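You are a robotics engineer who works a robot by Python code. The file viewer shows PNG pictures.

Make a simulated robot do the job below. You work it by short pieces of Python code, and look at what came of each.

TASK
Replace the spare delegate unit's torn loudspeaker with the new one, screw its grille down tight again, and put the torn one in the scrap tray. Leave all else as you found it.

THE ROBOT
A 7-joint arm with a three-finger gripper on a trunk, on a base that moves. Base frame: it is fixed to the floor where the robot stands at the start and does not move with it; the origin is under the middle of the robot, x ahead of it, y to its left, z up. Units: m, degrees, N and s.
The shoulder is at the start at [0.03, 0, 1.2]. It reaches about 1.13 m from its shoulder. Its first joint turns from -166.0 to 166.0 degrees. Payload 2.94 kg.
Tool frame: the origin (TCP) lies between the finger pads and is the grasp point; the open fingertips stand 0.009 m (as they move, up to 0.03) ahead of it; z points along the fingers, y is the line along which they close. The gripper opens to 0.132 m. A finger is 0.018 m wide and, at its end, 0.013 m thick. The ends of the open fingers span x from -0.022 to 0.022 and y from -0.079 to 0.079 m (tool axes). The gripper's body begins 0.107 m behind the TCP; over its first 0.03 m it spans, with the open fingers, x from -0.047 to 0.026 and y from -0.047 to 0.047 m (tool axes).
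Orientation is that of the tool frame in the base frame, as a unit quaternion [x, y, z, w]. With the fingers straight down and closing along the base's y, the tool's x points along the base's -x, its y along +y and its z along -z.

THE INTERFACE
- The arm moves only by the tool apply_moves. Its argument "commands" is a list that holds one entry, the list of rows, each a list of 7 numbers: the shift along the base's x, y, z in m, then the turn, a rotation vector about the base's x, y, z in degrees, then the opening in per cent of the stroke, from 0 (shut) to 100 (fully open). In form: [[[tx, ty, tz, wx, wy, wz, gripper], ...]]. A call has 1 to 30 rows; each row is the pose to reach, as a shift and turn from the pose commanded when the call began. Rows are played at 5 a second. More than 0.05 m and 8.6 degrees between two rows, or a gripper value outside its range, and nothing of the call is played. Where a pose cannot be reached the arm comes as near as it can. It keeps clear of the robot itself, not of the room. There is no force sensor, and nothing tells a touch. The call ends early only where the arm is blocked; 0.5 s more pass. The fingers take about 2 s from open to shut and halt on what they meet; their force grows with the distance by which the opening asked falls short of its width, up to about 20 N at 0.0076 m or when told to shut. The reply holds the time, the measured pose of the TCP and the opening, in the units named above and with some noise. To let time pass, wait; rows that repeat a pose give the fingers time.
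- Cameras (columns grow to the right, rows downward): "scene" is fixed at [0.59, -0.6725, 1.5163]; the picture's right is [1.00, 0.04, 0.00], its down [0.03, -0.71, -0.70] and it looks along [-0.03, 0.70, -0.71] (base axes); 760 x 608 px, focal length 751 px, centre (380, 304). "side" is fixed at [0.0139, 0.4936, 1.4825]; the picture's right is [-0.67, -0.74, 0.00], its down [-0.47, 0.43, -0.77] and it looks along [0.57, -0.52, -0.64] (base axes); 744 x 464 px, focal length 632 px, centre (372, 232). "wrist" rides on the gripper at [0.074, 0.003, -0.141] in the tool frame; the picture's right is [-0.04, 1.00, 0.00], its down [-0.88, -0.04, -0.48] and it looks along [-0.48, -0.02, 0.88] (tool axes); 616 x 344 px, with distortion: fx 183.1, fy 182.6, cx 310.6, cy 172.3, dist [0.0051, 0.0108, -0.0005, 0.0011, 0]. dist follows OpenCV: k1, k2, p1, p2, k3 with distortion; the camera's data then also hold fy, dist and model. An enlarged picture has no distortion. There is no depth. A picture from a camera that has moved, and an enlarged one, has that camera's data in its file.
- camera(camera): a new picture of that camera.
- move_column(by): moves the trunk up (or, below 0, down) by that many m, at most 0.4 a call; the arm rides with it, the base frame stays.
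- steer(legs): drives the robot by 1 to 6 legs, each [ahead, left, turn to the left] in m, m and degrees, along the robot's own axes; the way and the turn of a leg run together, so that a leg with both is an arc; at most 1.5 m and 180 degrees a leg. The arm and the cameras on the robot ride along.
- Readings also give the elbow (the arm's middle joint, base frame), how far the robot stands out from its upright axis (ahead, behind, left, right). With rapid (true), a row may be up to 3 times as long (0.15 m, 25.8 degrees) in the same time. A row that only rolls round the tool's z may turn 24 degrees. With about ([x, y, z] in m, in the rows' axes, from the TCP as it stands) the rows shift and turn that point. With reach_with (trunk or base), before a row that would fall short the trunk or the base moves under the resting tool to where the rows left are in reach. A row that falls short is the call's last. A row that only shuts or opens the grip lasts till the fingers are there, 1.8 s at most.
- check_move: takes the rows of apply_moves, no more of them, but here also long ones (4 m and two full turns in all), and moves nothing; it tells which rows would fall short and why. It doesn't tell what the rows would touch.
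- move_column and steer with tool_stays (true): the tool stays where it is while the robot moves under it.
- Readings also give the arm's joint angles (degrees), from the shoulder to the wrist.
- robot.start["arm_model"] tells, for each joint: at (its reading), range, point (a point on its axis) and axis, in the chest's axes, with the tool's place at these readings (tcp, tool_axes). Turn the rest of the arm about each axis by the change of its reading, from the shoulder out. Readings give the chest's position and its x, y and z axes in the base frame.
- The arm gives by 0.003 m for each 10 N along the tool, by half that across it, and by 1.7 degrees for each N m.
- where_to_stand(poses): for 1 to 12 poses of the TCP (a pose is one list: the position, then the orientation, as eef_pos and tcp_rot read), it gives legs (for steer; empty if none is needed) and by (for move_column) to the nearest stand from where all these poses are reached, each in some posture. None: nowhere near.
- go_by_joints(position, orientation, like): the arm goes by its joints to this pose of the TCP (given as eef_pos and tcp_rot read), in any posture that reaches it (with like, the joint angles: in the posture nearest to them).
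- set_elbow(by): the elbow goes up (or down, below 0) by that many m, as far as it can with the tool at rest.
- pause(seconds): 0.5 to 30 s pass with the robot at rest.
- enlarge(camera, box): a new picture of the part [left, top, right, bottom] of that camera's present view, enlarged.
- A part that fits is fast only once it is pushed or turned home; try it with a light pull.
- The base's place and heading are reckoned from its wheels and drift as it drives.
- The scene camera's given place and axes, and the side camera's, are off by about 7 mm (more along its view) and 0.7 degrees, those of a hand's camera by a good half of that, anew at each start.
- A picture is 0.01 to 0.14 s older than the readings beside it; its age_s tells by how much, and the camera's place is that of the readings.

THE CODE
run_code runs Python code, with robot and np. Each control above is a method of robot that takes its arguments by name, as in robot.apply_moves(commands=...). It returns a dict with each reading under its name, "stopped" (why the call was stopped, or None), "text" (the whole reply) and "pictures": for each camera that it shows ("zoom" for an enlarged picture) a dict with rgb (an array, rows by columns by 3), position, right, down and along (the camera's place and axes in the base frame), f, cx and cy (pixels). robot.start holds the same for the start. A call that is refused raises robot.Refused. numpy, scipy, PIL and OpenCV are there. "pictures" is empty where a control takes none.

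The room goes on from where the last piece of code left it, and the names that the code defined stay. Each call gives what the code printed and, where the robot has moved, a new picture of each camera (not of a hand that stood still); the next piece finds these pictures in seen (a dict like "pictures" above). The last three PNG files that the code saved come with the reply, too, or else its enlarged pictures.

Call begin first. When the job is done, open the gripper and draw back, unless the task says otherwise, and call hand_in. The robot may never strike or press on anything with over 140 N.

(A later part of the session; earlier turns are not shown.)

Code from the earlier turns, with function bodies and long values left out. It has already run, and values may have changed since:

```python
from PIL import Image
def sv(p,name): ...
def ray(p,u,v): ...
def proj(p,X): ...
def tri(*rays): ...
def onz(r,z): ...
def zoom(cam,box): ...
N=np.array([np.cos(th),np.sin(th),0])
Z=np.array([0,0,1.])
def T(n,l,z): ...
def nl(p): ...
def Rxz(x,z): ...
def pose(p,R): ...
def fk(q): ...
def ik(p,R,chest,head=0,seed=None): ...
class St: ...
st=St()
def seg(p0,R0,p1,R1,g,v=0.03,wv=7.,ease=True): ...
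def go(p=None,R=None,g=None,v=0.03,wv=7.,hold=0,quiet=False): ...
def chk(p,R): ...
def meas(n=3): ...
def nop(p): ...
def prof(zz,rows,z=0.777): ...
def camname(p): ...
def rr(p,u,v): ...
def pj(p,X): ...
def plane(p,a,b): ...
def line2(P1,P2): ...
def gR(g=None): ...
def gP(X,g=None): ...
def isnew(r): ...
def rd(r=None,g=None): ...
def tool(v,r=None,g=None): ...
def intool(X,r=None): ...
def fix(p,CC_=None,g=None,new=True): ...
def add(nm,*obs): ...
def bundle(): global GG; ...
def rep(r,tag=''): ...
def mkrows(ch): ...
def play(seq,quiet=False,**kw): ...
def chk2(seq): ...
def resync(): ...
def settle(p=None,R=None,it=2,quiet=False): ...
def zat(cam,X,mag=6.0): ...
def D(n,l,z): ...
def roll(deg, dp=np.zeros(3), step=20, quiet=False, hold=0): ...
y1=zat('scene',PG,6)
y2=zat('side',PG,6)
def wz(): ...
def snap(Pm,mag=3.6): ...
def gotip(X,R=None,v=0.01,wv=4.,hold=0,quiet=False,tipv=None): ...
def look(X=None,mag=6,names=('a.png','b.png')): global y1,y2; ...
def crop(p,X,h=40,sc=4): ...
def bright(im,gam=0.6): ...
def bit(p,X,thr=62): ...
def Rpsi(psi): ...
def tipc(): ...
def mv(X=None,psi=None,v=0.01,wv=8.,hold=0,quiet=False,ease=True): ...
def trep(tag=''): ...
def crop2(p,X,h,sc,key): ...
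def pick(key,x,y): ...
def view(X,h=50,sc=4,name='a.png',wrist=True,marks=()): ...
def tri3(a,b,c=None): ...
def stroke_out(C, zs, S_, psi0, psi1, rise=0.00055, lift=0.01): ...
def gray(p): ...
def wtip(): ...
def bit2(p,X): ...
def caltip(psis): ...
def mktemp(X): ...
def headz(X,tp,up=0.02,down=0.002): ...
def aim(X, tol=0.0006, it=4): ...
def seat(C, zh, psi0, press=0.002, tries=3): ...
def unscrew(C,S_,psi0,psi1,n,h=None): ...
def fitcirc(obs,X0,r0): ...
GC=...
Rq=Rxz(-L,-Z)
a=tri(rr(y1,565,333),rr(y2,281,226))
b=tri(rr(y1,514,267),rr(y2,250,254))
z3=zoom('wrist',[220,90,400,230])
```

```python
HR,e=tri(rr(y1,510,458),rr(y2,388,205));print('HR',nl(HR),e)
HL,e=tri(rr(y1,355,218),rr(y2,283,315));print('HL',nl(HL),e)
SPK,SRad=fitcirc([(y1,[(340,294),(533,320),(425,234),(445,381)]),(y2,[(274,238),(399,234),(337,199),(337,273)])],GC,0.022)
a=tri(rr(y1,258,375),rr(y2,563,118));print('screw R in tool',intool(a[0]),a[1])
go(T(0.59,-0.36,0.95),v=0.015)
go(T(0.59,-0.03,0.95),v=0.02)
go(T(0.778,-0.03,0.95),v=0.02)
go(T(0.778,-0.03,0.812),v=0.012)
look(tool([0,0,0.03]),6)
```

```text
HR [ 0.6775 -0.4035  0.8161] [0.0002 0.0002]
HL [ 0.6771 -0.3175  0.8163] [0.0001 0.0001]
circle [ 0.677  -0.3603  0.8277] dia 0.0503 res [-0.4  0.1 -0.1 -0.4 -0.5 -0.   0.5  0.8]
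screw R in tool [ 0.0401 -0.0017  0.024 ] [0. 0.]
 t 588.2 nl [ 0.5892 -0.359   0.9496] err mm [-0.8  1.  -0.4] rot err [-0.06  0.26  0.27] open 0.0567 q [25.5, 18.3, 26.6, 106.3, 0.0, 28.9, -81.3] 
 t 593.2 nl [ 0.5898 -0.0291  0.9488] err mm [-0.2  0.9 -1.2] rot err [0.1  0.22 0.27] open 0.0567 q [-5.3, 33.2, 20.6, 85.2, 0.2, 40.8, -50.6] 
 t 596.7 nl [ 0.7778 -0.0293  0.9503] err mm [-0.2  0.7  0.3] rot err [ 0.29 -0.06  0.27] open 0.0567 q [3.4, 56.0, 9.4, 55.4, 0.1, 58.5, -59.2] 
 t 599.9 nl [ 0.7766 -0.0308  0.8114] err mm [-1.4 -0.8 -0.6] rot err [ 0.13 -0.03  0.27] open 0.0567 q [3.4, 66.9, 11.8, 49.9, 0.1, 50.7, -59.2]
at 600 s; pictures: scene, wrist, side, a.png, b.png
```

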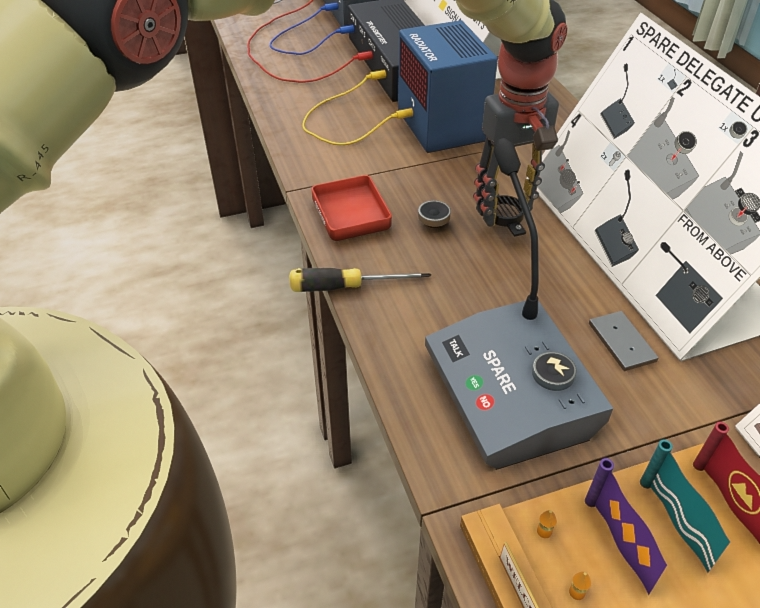

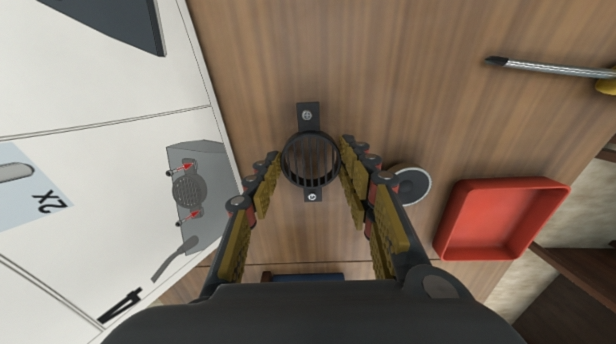

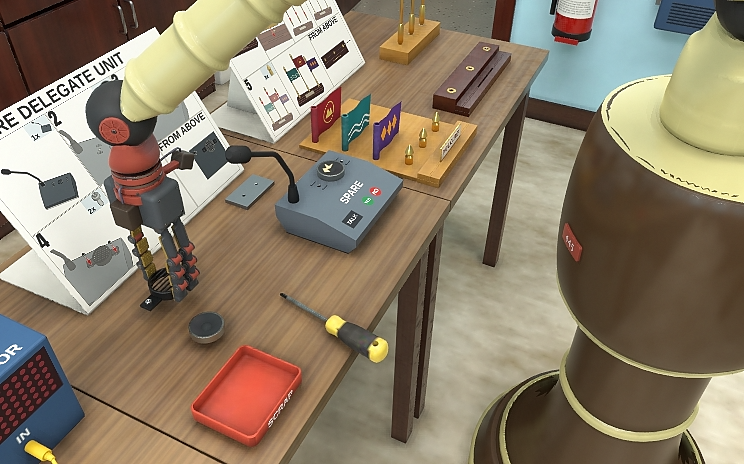

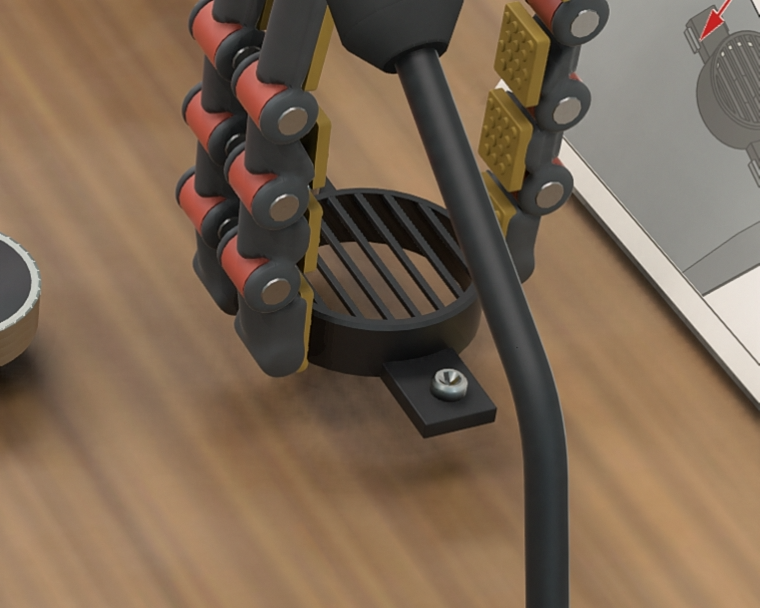

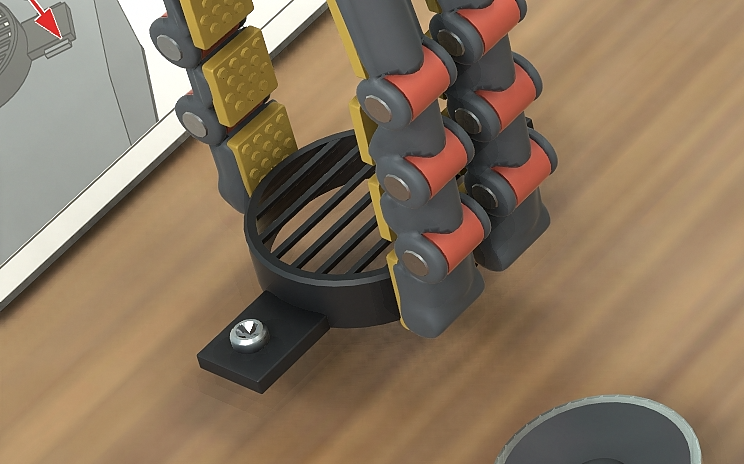

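```python
Xs1=T(0.777,-0.073,0.775);Xs2=T(0.777,0.013,0.775)
rows=[]
for zt in (0.803,0.799,0.796):
    go(T(0.778,-0.03,zt),v=0.002,hold=1)
    rows.append(np.hstack([crop2(zat('scene',Xs1,6),Xs1,60,2,'a'),crop2(zat('side',Xs2,6),Xs2,60,2,'b')]))
Image.fromarray(np.hstack(rows)).save('a.png')
```

```text
t 601.6 nl [ 0.7765 -0.0282  0.8046] err mm [-1.5  1.8  1.6] rot err [ 0.29 -0.06  0.27] open 0.0567 q [3.4, 67.8, 11.7, 49.3, 0.1, 50.5, -59.2] 
 t 602.9 nl [ 0.776  -0.0286  0.7988] err mm [-2.   1.4 -0.2] rot err [ 0.29 -0.06  0.27] open 0.0567 q [3.4, 68.2, 11.7, 49.0, 0.1, 50.3, -59.2] 
 t 603.7 nl [ 0.7759 -0.0282  0.7963] err mm [-2.1  1.8  0.3] rot err [ 0.29 -0.06  0.27] open 0.0567 q [3.4, 68.7, 11.7, 48.7, 0.1, 50.2, -59.2]
at 604 s; pictures: scene, wrist, side, a.png
```

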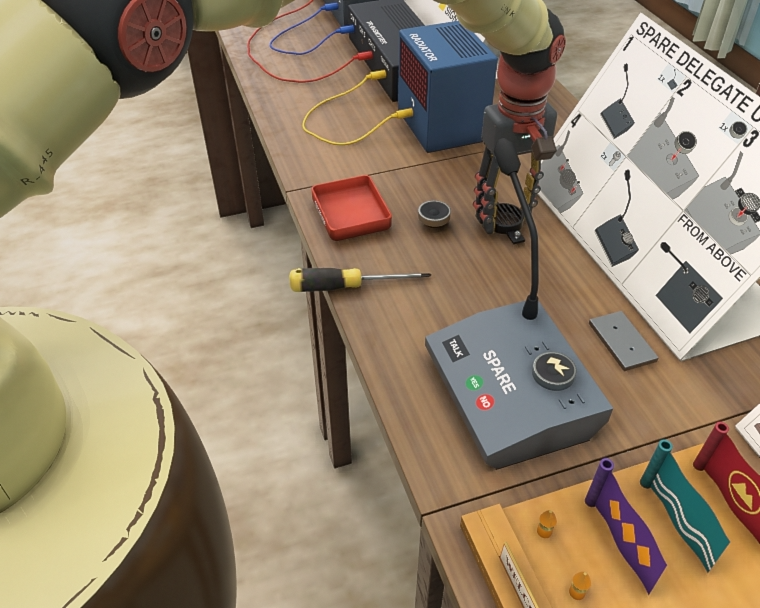

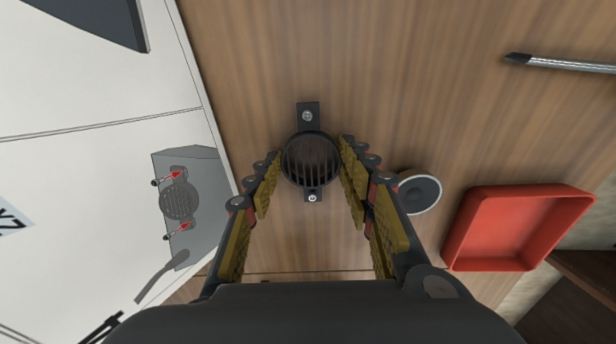

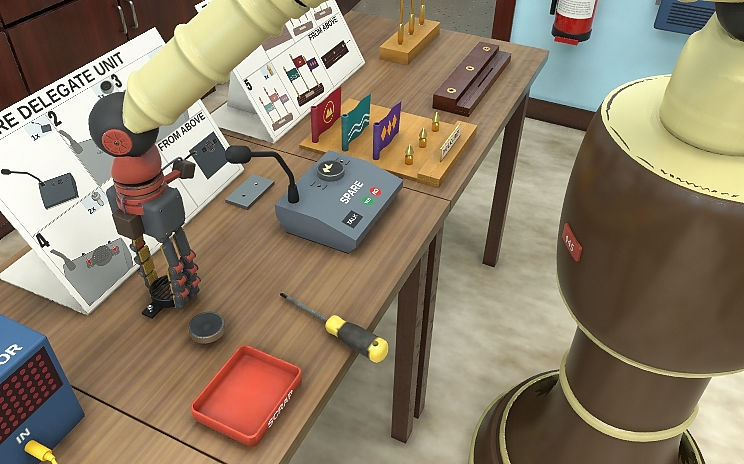

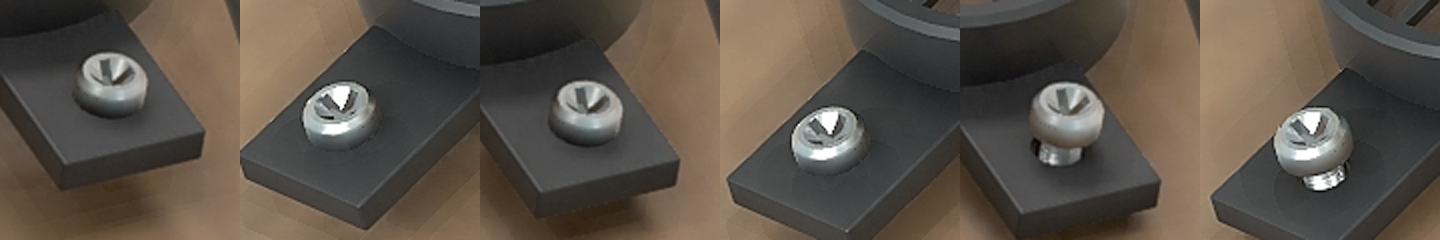

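```python
rows=[]
for zt in (0.7945,0.793,0.792):
    go(T(0.778,-0.03,zt),v=0.001,hold=1)
    rows.append(np.hstack([crop2(zat('scene',Xs1,6),Xs1,60,2,'a'),crop2(zat('side',Xs2,6),Xs2,60,2,'b')]))
Image.fromarray(np.hstack(rows)).save('a.png')
```

```text
t 604.8 nl [ 0.7768 -0.0286  0.7949] err mm [-1.2  1.4  0.4] rot err [ 0.29 -0.06  0.27] open 0.0567 q [3.4, 68.7, 11.8, 48.7, 0.1, 50.1, -59.3] 
 t 605.4 nl [ 0.7763 -0.0287  0.794 ] err mm [-1.7  1.3  1. ] rot err [ 0.29 -0.06  0.27] open 0.0567 q [3.4, 68.8, 11.8, 48.6, 0.1, 50.1, -59.2] 
 t 606.1 nl [ 0.7781 -0.0295  0.792 ] err mm [0.1 0.5 0. ] rot err [ 0.29 -0.06  0.27] open 0.0567 q [3.4, 68.9, 11.8, 48.6, 0.1, 50.0, -59.3]
at 606 s; pictures: scene, wrist, side, a.png
```

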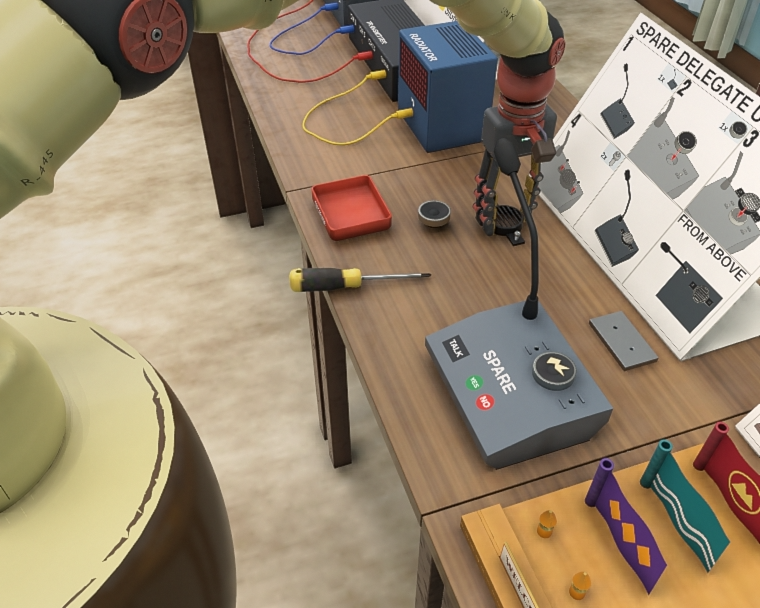

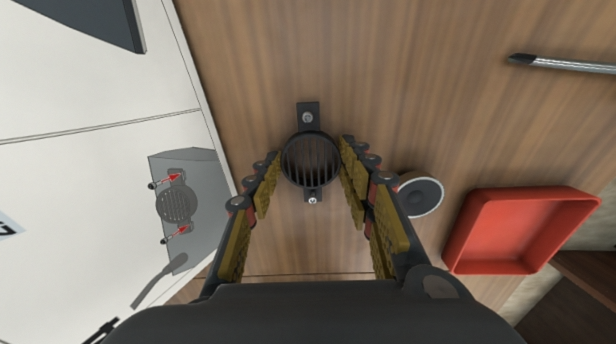

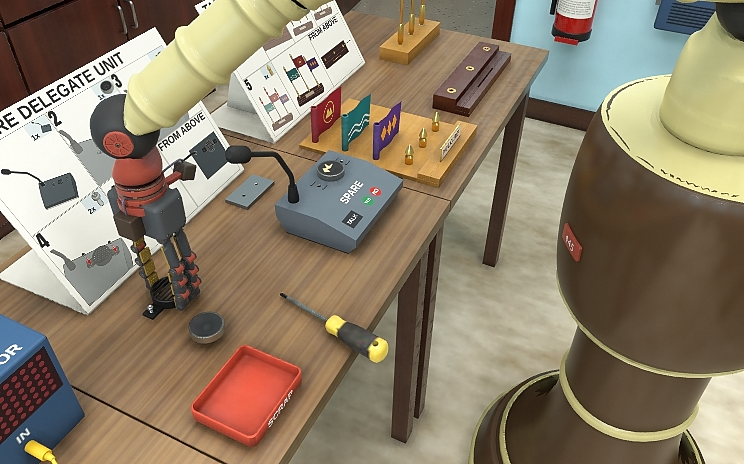

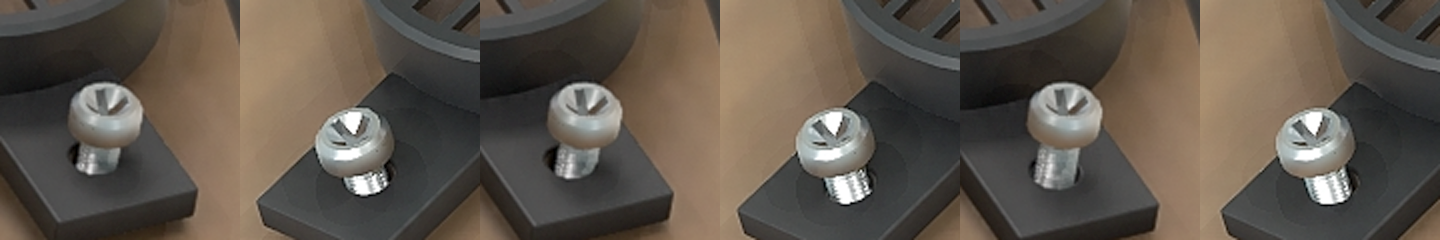

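```python
go(T(0.778,-0.03,0.791),v=0.001,hold=1)
GPARK=(st.p.copy(),st.R,rd())
go(g=54,hold=4)
go(T(0.778,-0.03,0.83),v=0.006)
go(T(0.778,-0.03,0.95),v=0.02)
look(T(0.777,-0.03,0.77),6)
```

```text
t 607.0 nl [ 0.7766 -0.0301  0.7917] err mm [-1.4 -0.1  0.7] rot err [-0.09  0.1   0.11] open 0.0567 q [3.4, 69.5, 11.4, 47.9, 0.0, 50.8, -59.1] 
 t 608.5 nl [ 0.7774 -0.0285  0.7914] err mm [-0.6  1.5  0.4] rot err [-0.09  0.1   0.11] open 0.0709 q [3.3, 69.6, 11.4, 47.9, 0.0, 50.8, -59.1] 
 t 610.8 nl [ 0.7783 -0.0281  0.8303] err mm [0.3 1.9 0.3] rot err [-0.06  0.26  0.11] open 0.0709 q [3.4, 65.6, 11.5, 50.3, 0.0, 52.3, -59.1] 
 t 612.8 nl [ 0.7783 -0.0283  0.9515] err mm [0.3 1.7 1.5] rot err [-0.09  0.1   0.11] open 0.0709 q [3.4, 56.0, 10.0, 54.4, 0.0, 59.2, -59.1]
at 613 s; pictures: scene, wrist, side, a.png, b.png
```

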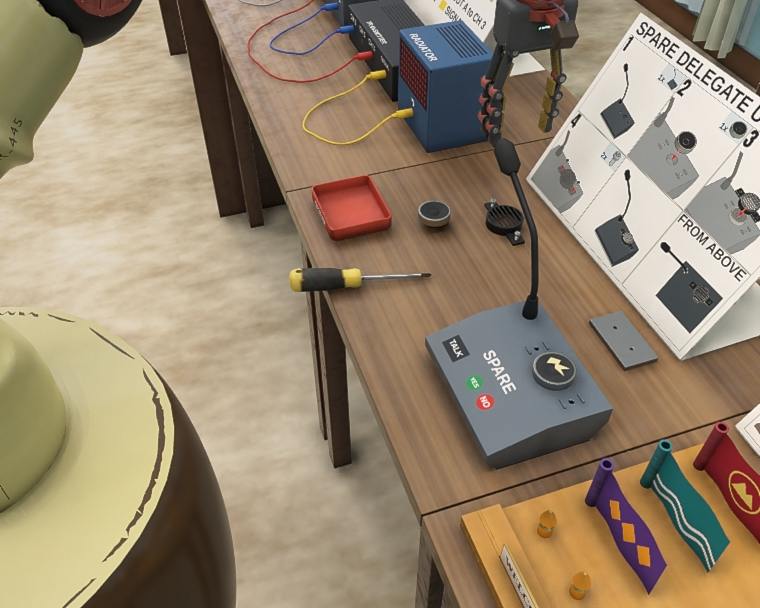

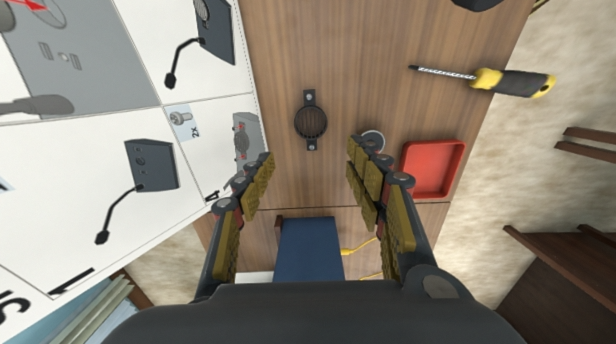

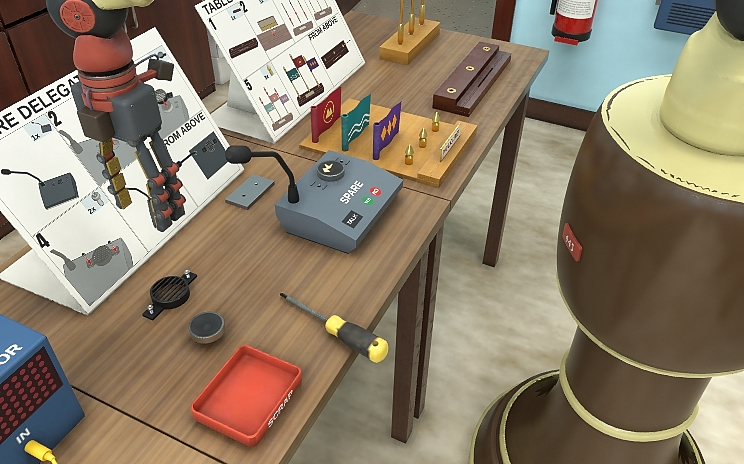

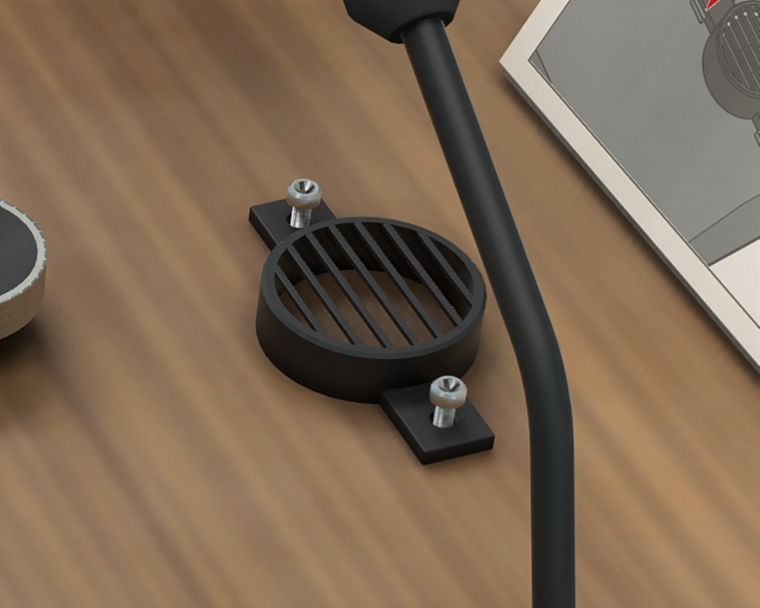

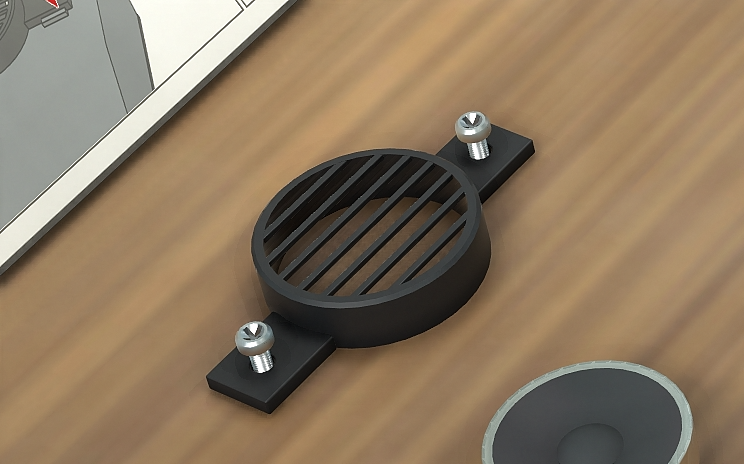

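```python
go(T(0.59,-0.03,0.95),v=0.025,quiet=True)
go(T(0.59,-0.36,0.95),v=0.03,quiet=True)
PS=T(0.678,-0.3618,0.8482)
go(PS+D(0,0,0.05),g=50,v=0.02)
go(PS,v=0.006,hold=1);settle(PS,Rq)
look(SPK,6)
```

```text
t 620.8 nl [ 0.6786 -0.3608  0.899 ] err mm [0.6 1.  0.8] rot err [-0.19  0.45  0.11] open 0.0661 q [27.0, 30.0, 28.3, 89.2, 0.0, 32.6, -82.8] 
 t 623.5 nl [ 0.6772 -0.3608  0.8474] err mm [-0.8  1.  -0.8] rot err [-0.12  0.35  0.11] open 0.0661 q [27.0, 34.5, 30.2, 86.9, 0.0, 28.3, -82.8] 
 t 624.9 nl [ 0.6776 -0.3604  0.8485] err mm [-1.5  2.   0.5] rot err [-0.13 -0.04  0.04] open 0.0661 q [27.0, 34.3, 30.2, 87.1, -0.3, 28.0, -82.4]
at 625 s; pictures: scene, wrist, side, a.png, b.png
```

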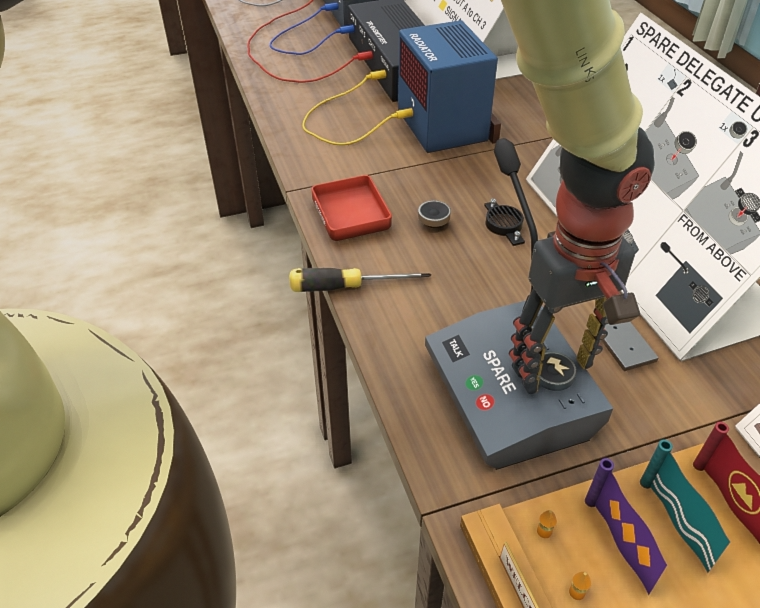

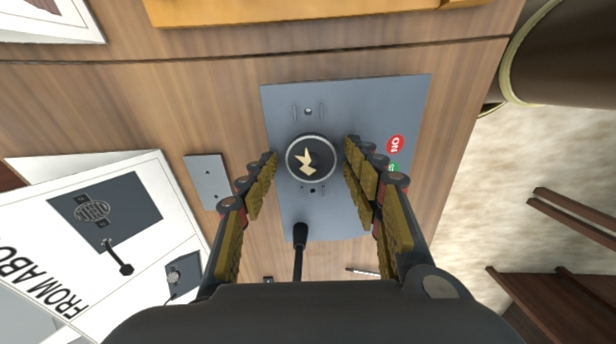

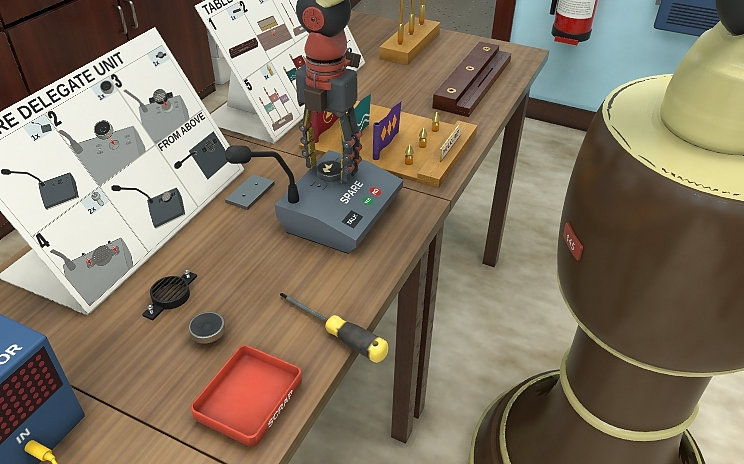

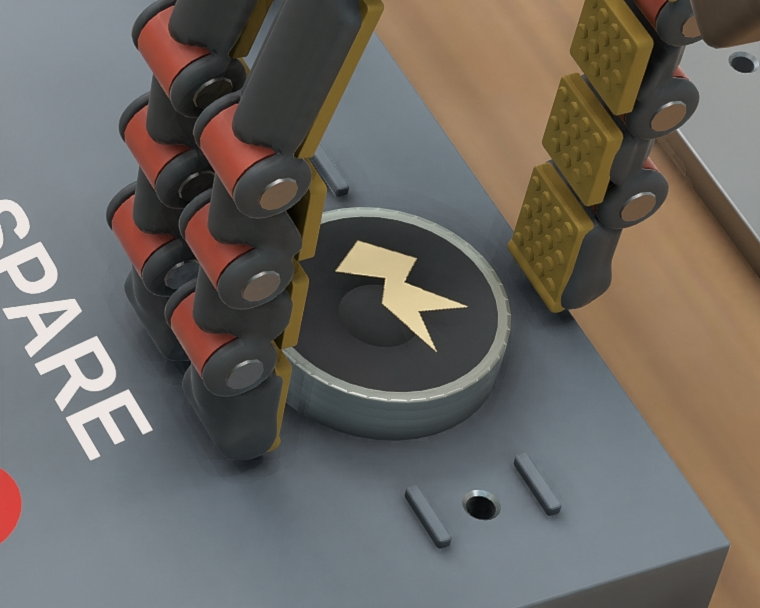

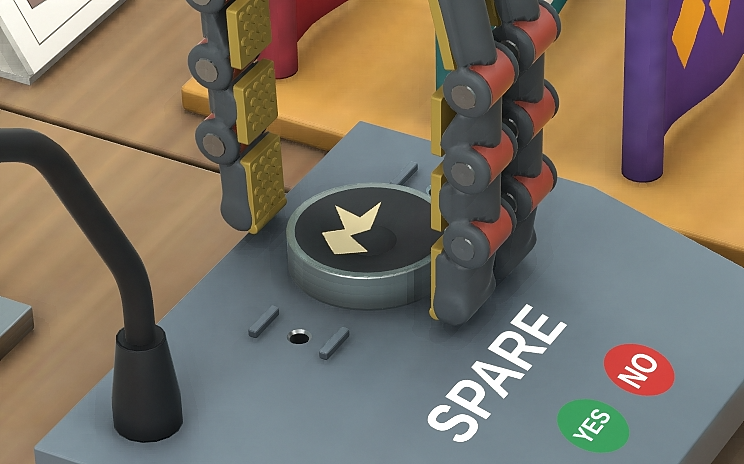

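```python
go(st.p+D(0,0,-0.0008),hold=1,quiet=True)
go(g=0,hold=2)
st.r=robot.pause(seconds=0.5)
SGRASP=(st.p.copy(),st.R,rd());print(nl(rd()[0]))
SW=zoom('wrist',[250,110,370,200])
go(st.p+D(0,0,0.005),v=0.001,hold=1)
look(SPK,6)
```

```text
t 627.0 nl [ 0.6782 -0.3604  0.8474] err mm [-0.8  1.9  0.2] rot err [-0.1   0.12  0.04] open 0.0493 q [27.0, 34.6, 30.1, 86.8, -0.2, 28.3, -82.6] 
[ 0.6782 -0.3604  0.8474]
 t 629.4 nl [ 0.6793 -0.36    0.8525] err mm [0.2 2.4 0.3] rot err [-0.16  0.21  0.04] open 0.0493 q [27.0, 34.2, 30.0, 87.0, -0.2, 28.8, -82.5]
at 629 s; pictures: scene, wrist, side, a.png, b.png
```

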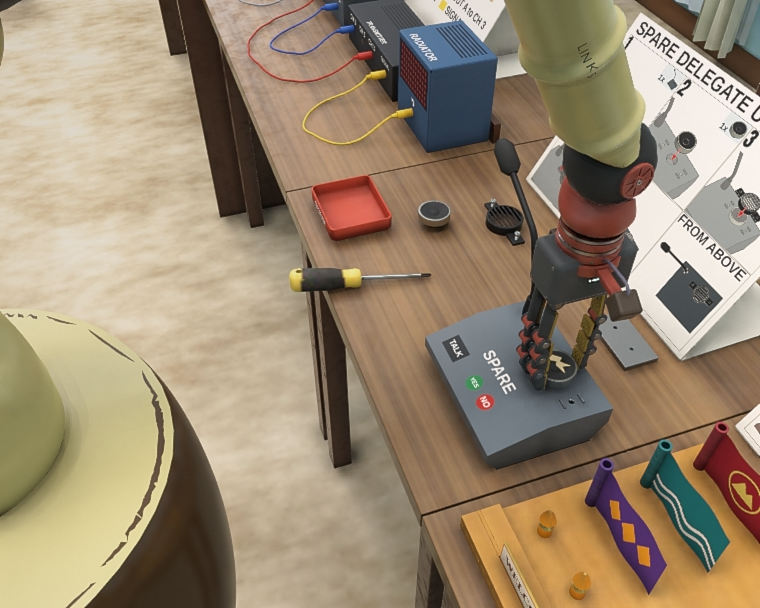

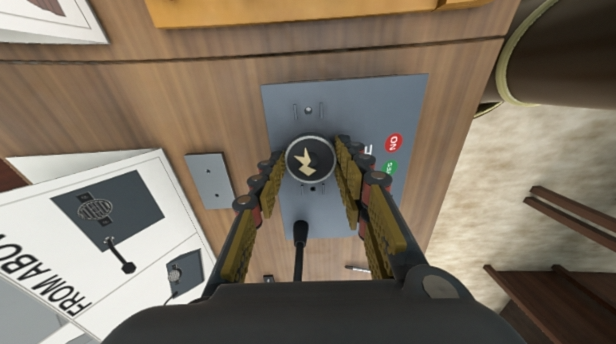

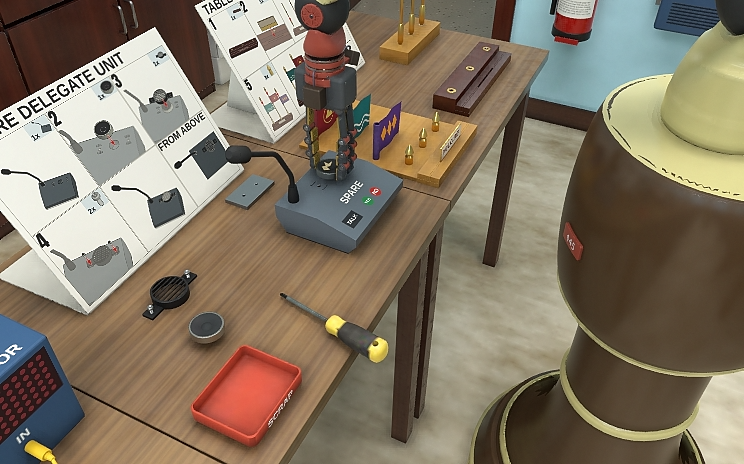

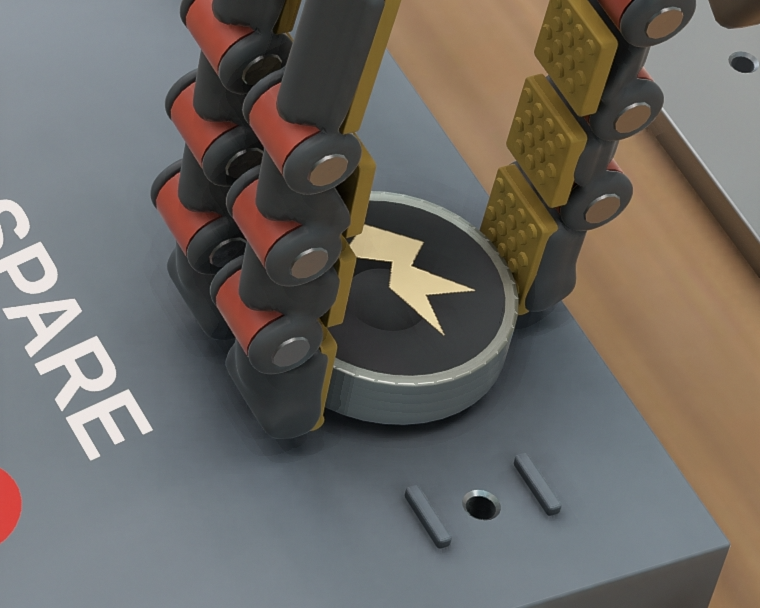

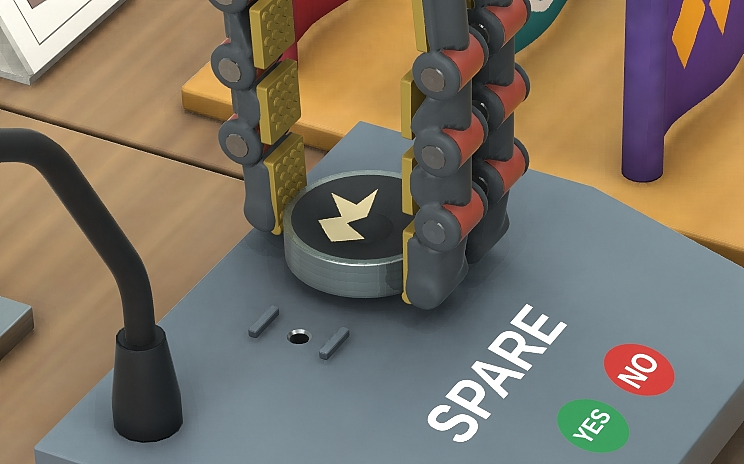

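```python
go(st.p+D(0,0,0.015),v=0.002,quiet=True)
go(T(0.678,-0.362,0.91),v=0.01,quiet=True)
go(T(0.58,-0.36,0.91),v=0.02)
look(T(0.677,-0.3605,0.815),6,names=None);PK=(y1,y2)
Image.fromarray(np.hstack([y1['rgb'][150:460,200:560],y2['rgb'][77:387,190:550]])).save('c.png')
look(T(0.556,0.085,0.77),5)
```

```text
t 635.1 nl [ 0.5776 -0.3583  0.9108] err mm [-2.4  1.7  0.8] rot err [-0.1   0.12  0.04] open 0.0493 q [25.2, 18.1, 33.7, 103.4, -0.2, 24.7, -80.8]
at 635 s; pictures: scene, wrist, side, c.png, a.png, b.png
```

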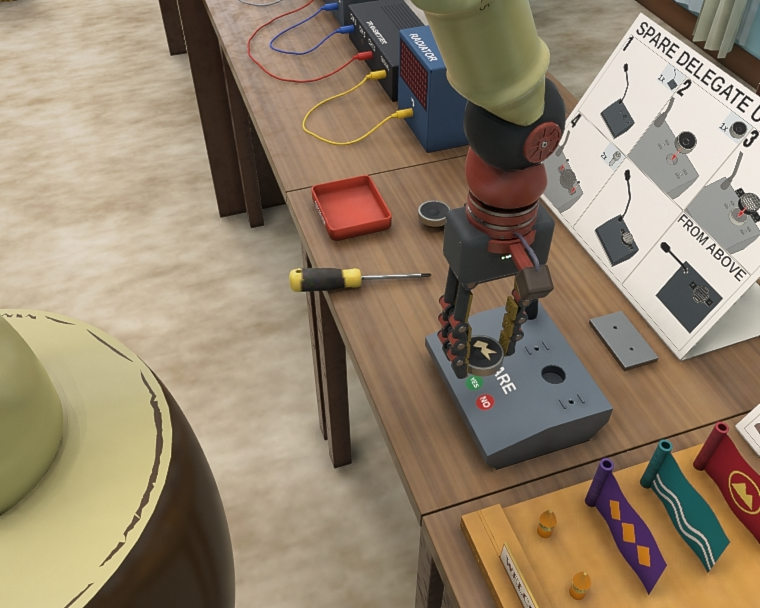

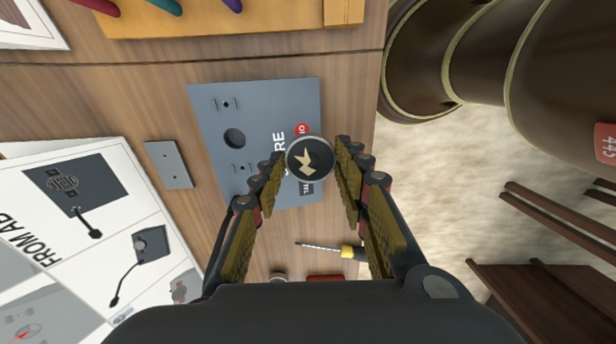

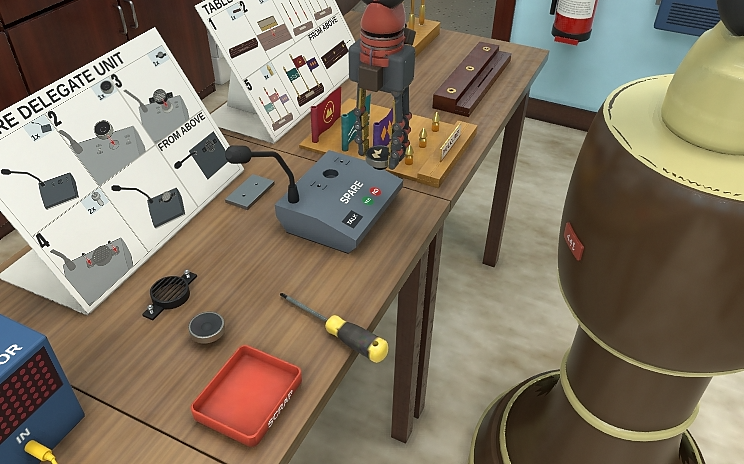

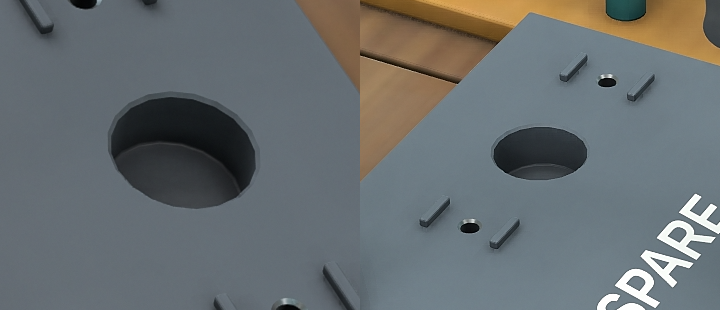

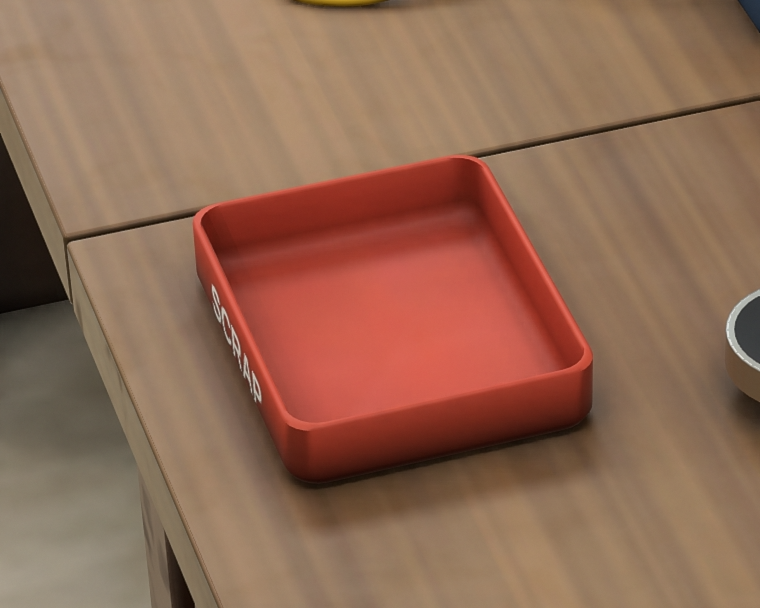

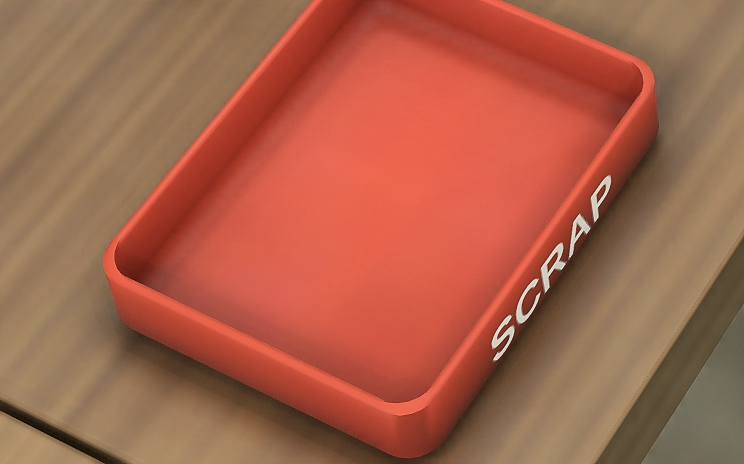

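```python
PKC,PKr=fitcirc([(PK[0],[(308,290),(460,312),(375,241),(395,358)]),(PK[1],[(321,231),(418,229),(370,203),(370,257)])],T(0.677,-0.3605,0.816),0.015)
cs=[tri(rr(y1,*a),rr(y2,*b)) for a,b in [((297,426),(648,73)),((200,211),(418,408)),((478,159),(111,268))]]
for c_,e in cs: print(nl(c_),e)
c4=onz(rr(y1,588,361),cs[0][0][2]);print(nl(c4))
TR=(cs[0][0]+cs[2][0]+cs[1][0]+c4)/4;print('tray',nl(TR))
go(T(0.56,-0.09,0.90),v=0.025,quiet=True)
go(TR*[1,1,0]+[0,0,0.88],Rxz(-N,-Z),v=0.02,wv=7)
go(TR*[1,1,0]+[0,0,0.82],v=0.01)
look(TR,5)
```

```text
circle [ 0.6775 -0.3602  0.8158] dia 0.0294 res [ 0.1  0.5  0.4  0.1 -0.2  0.2 -0.6 -0.4]
[0.511  0.018  0.7855] [0.0007 0.0007]
[0.5094 0.1297 0.7862] [0.0008 0.0008]
[0.6035 0.1306 0.7833] [0.0011 0.0011]
[0.6036 0.0183 0.7855]
tray [0.5569 0.0741 0.7851]
 t 642.2 nl [0.5581 0.0753 0.8803] err mm [1.2 1.2 0.3] rot err [-0.01  0.02  0.18] open 0.0493 q [-13.8, 43.0, 23.7, 71.7, 0.1, 41.2, 47.8] 
 t 644.3 nl [0.5573 0.0764 0.8211] err mm [0.4 2.2 1.1] rot err [-0.01  0.02  0.18] open 0.0493 q [-13.8, 48.1, 25.0, 69.1, 0.1, 37.4, 47.7]
at 644 s; pictures: scene, wrist, side, a.png, b.png
```

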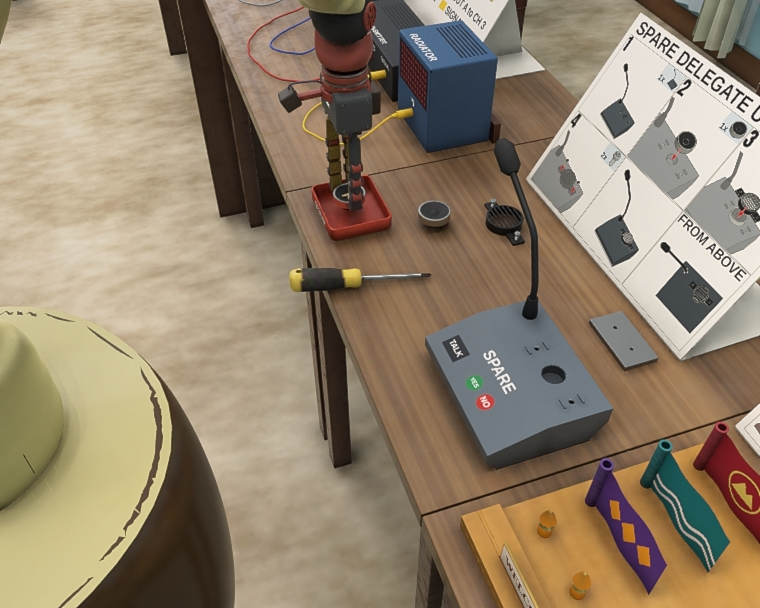

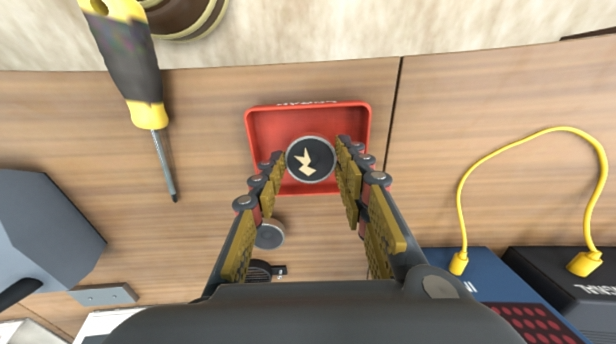

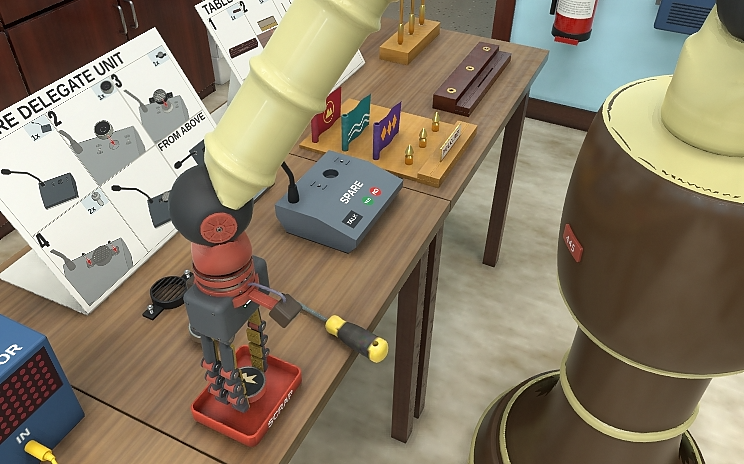

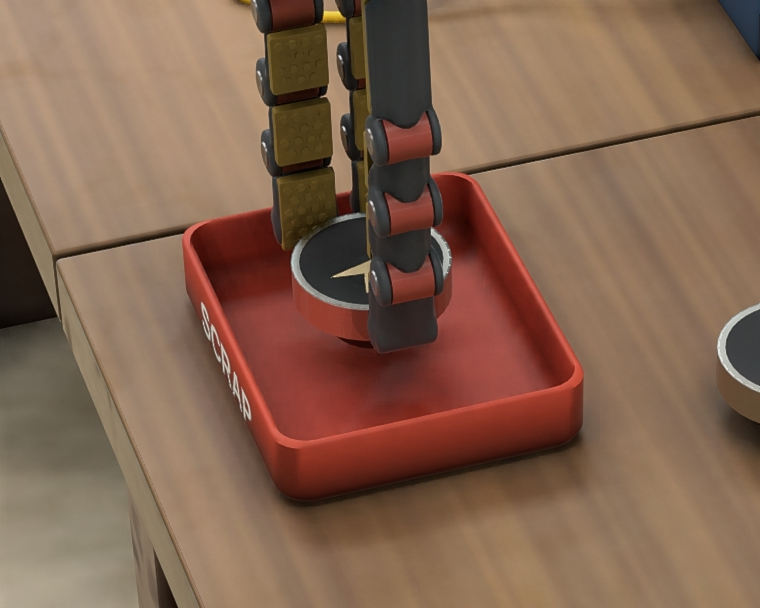

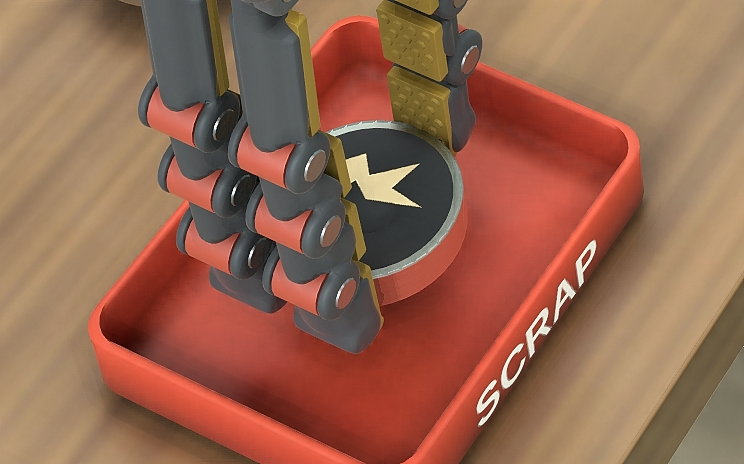

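```python
for zt in (0.811,0.809,0.807,0.8055,0.804):
    go(TR*[1,1,0]+[0,0,zt],v=0.002,hold=1)
    if rd()[0][2]-zt>0.0018 and zt<0.808: break
go(g=47,hold=4)
go(st.p+D(0,0,0.07),v=0.01)
go(T(0.673,0.011,0.87),Rq,g=50,v=0.02,wv=7)
look(T(0.673,0.011,0.785),5)
z3=zat('wrist',T(0.673,0.011,0.785),4);sv(z3,'c.png')
```

```text
t 646.0 nl [0.5556 0.0758 0.8104] err mm [-1.3  1.6 -0.6] rot err [-0.01  0.02  0.18] open 0.0493 q [-13.8, 49.2, 25.1, 68.5, 0.1, 36.8, 47.7] 
 t 646.7 nl [0.5563 0.077  0.8097] err mm [-0.6  2.9  0.7] rot err [-0.01  0.02  0.18] open 0.0493 q [-13.8, 49.3, 25.1, 68.4, 0.1, 36.8, 47.8] 
 t 647.4 nl [0.5561 0.0767 0.8095] err mm [-0.8  2.5  2.5] rot err [ 0.1  -0.    0.18] open 0.0493 q [-13.8, 49.4, 25.1, 68.3, 0.2, 36.7, 47.7] 
 t 649.2 nl [0.5553 0.0763 0.8066] err mm [-1.6  2.2 -0.4] rot err [-0.01  0.02  0.18] open 0.0624 q [-13.8, 49.5, 25.2, 68.3, 0.1, 36.6, 47.7] 
 t 651.3 nl [0.5575 0.0751 0.8757] err mm [ 0.6  1.  -1.3] rot err [ 0.1  -0.    0.18] open 0.0624 q [-13.7, 43.1, 24.1, 71.5, 0.1, 40.9, 47.7] 
 t 654.8 nl [0.6715 0.0126 0.8698] err mm [-1.5  1.6 -0.2] rot err [-0.07  0.12 -0.05] open 0.0665 q [-3.7, 49.6, 21.0, 63.4, 0.1, 45.7, -52.2]
at 655 s; pictures: scene, wrist, side, a.png, b.png, c.png
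```

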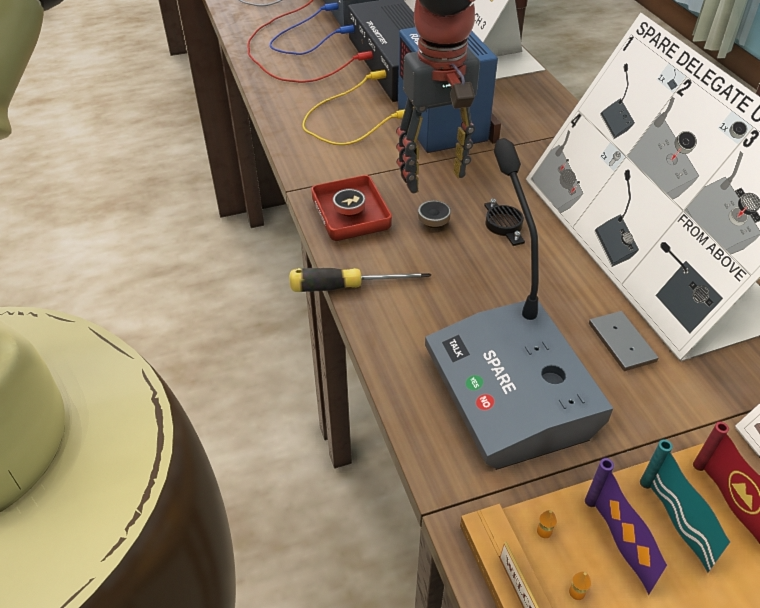

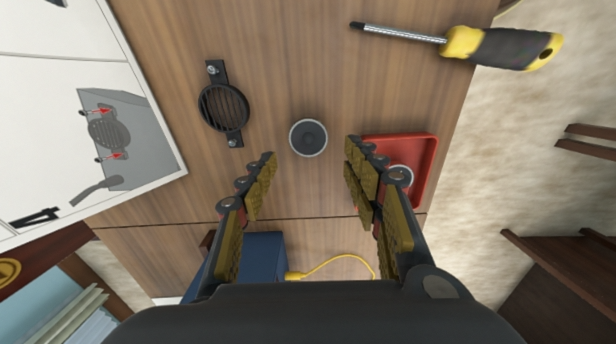

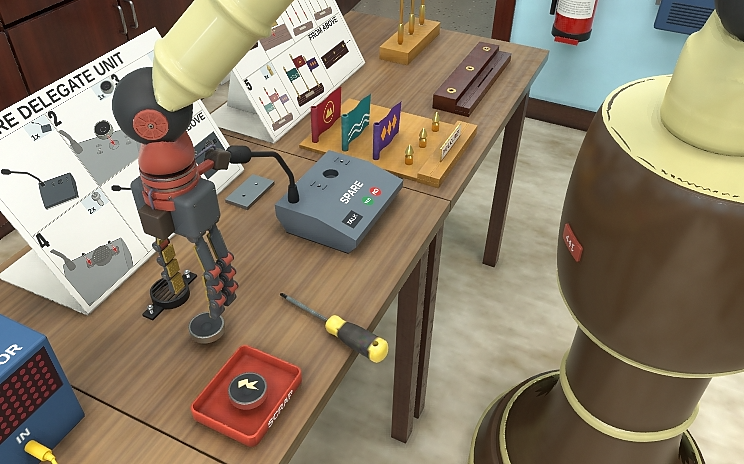

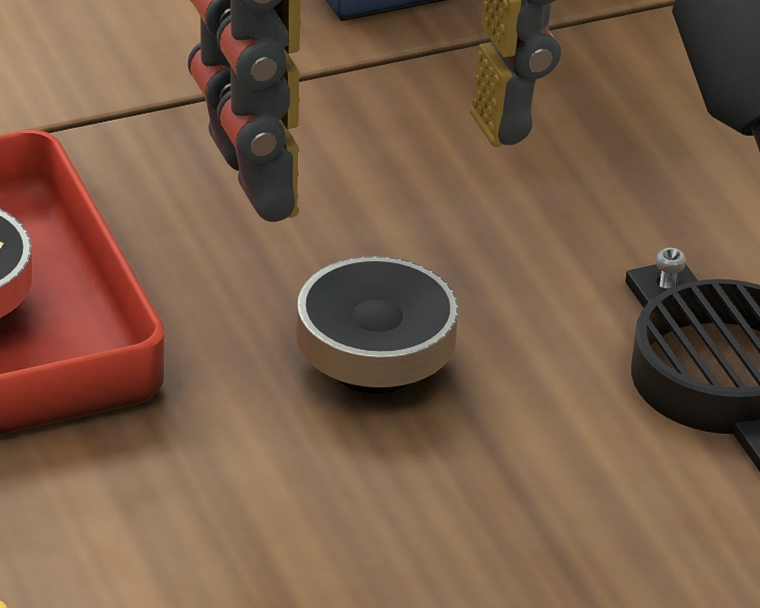

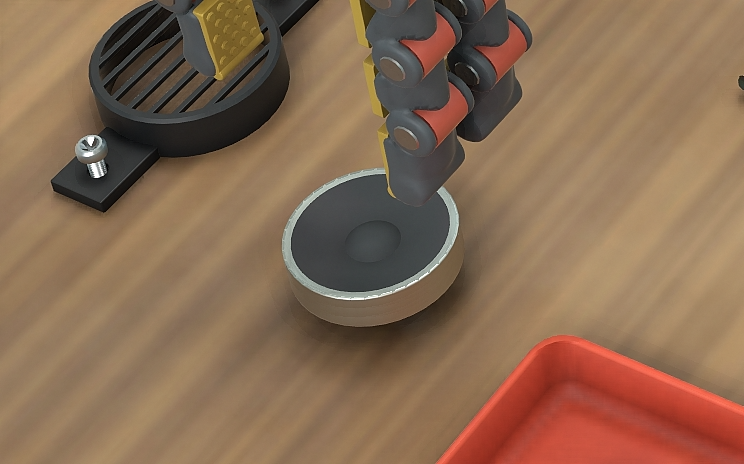

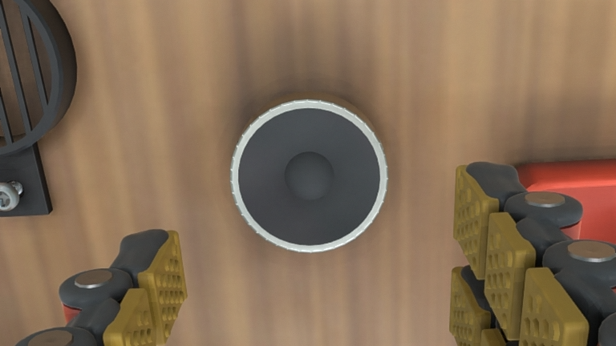

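```python
NS,_=fitcirc([(y1,[(298,303),(459,308),(378,256),(378,357)]),(y2,[(282,243),(459,222),(365,300),(345,174)])],T(0.673,0.011,0.785),0.025)
print('wrist',nl(onz(rr(z3,309,176),NS[2])))
PN=NS+D(0.0007,-0.0003,0.0195)
go(PN+D(0,0,0.02),v=0.01,quiet=True)
go(PN,v=0.005,hold=1,quiet=True);settle(PN,Rq)
look(NS,6)
sv(zoom('wrist',[250,110,370,200]),'c.png')
```

```text
circle [0.6732 0.0108 0.7851] dia 0.0501 res [ 0.  -0.2 -0.2 -0.  -0.1 -0.2  0.2  0.4]
wrist [0.6724 0.0114 0.7851]
 t 659.6 nl [0.6728 0.01   0.8057] err mm [-1.6  1.2  0.5] rot err [-0.17  0.28 -0.12] open 0.0665 q [-3.4, 55.5, 21.8, 60.1, 0.0, 42.3, -52.3]
at 660 s; pictures: scene, wrist, side, a.png, b.png, c.png
```

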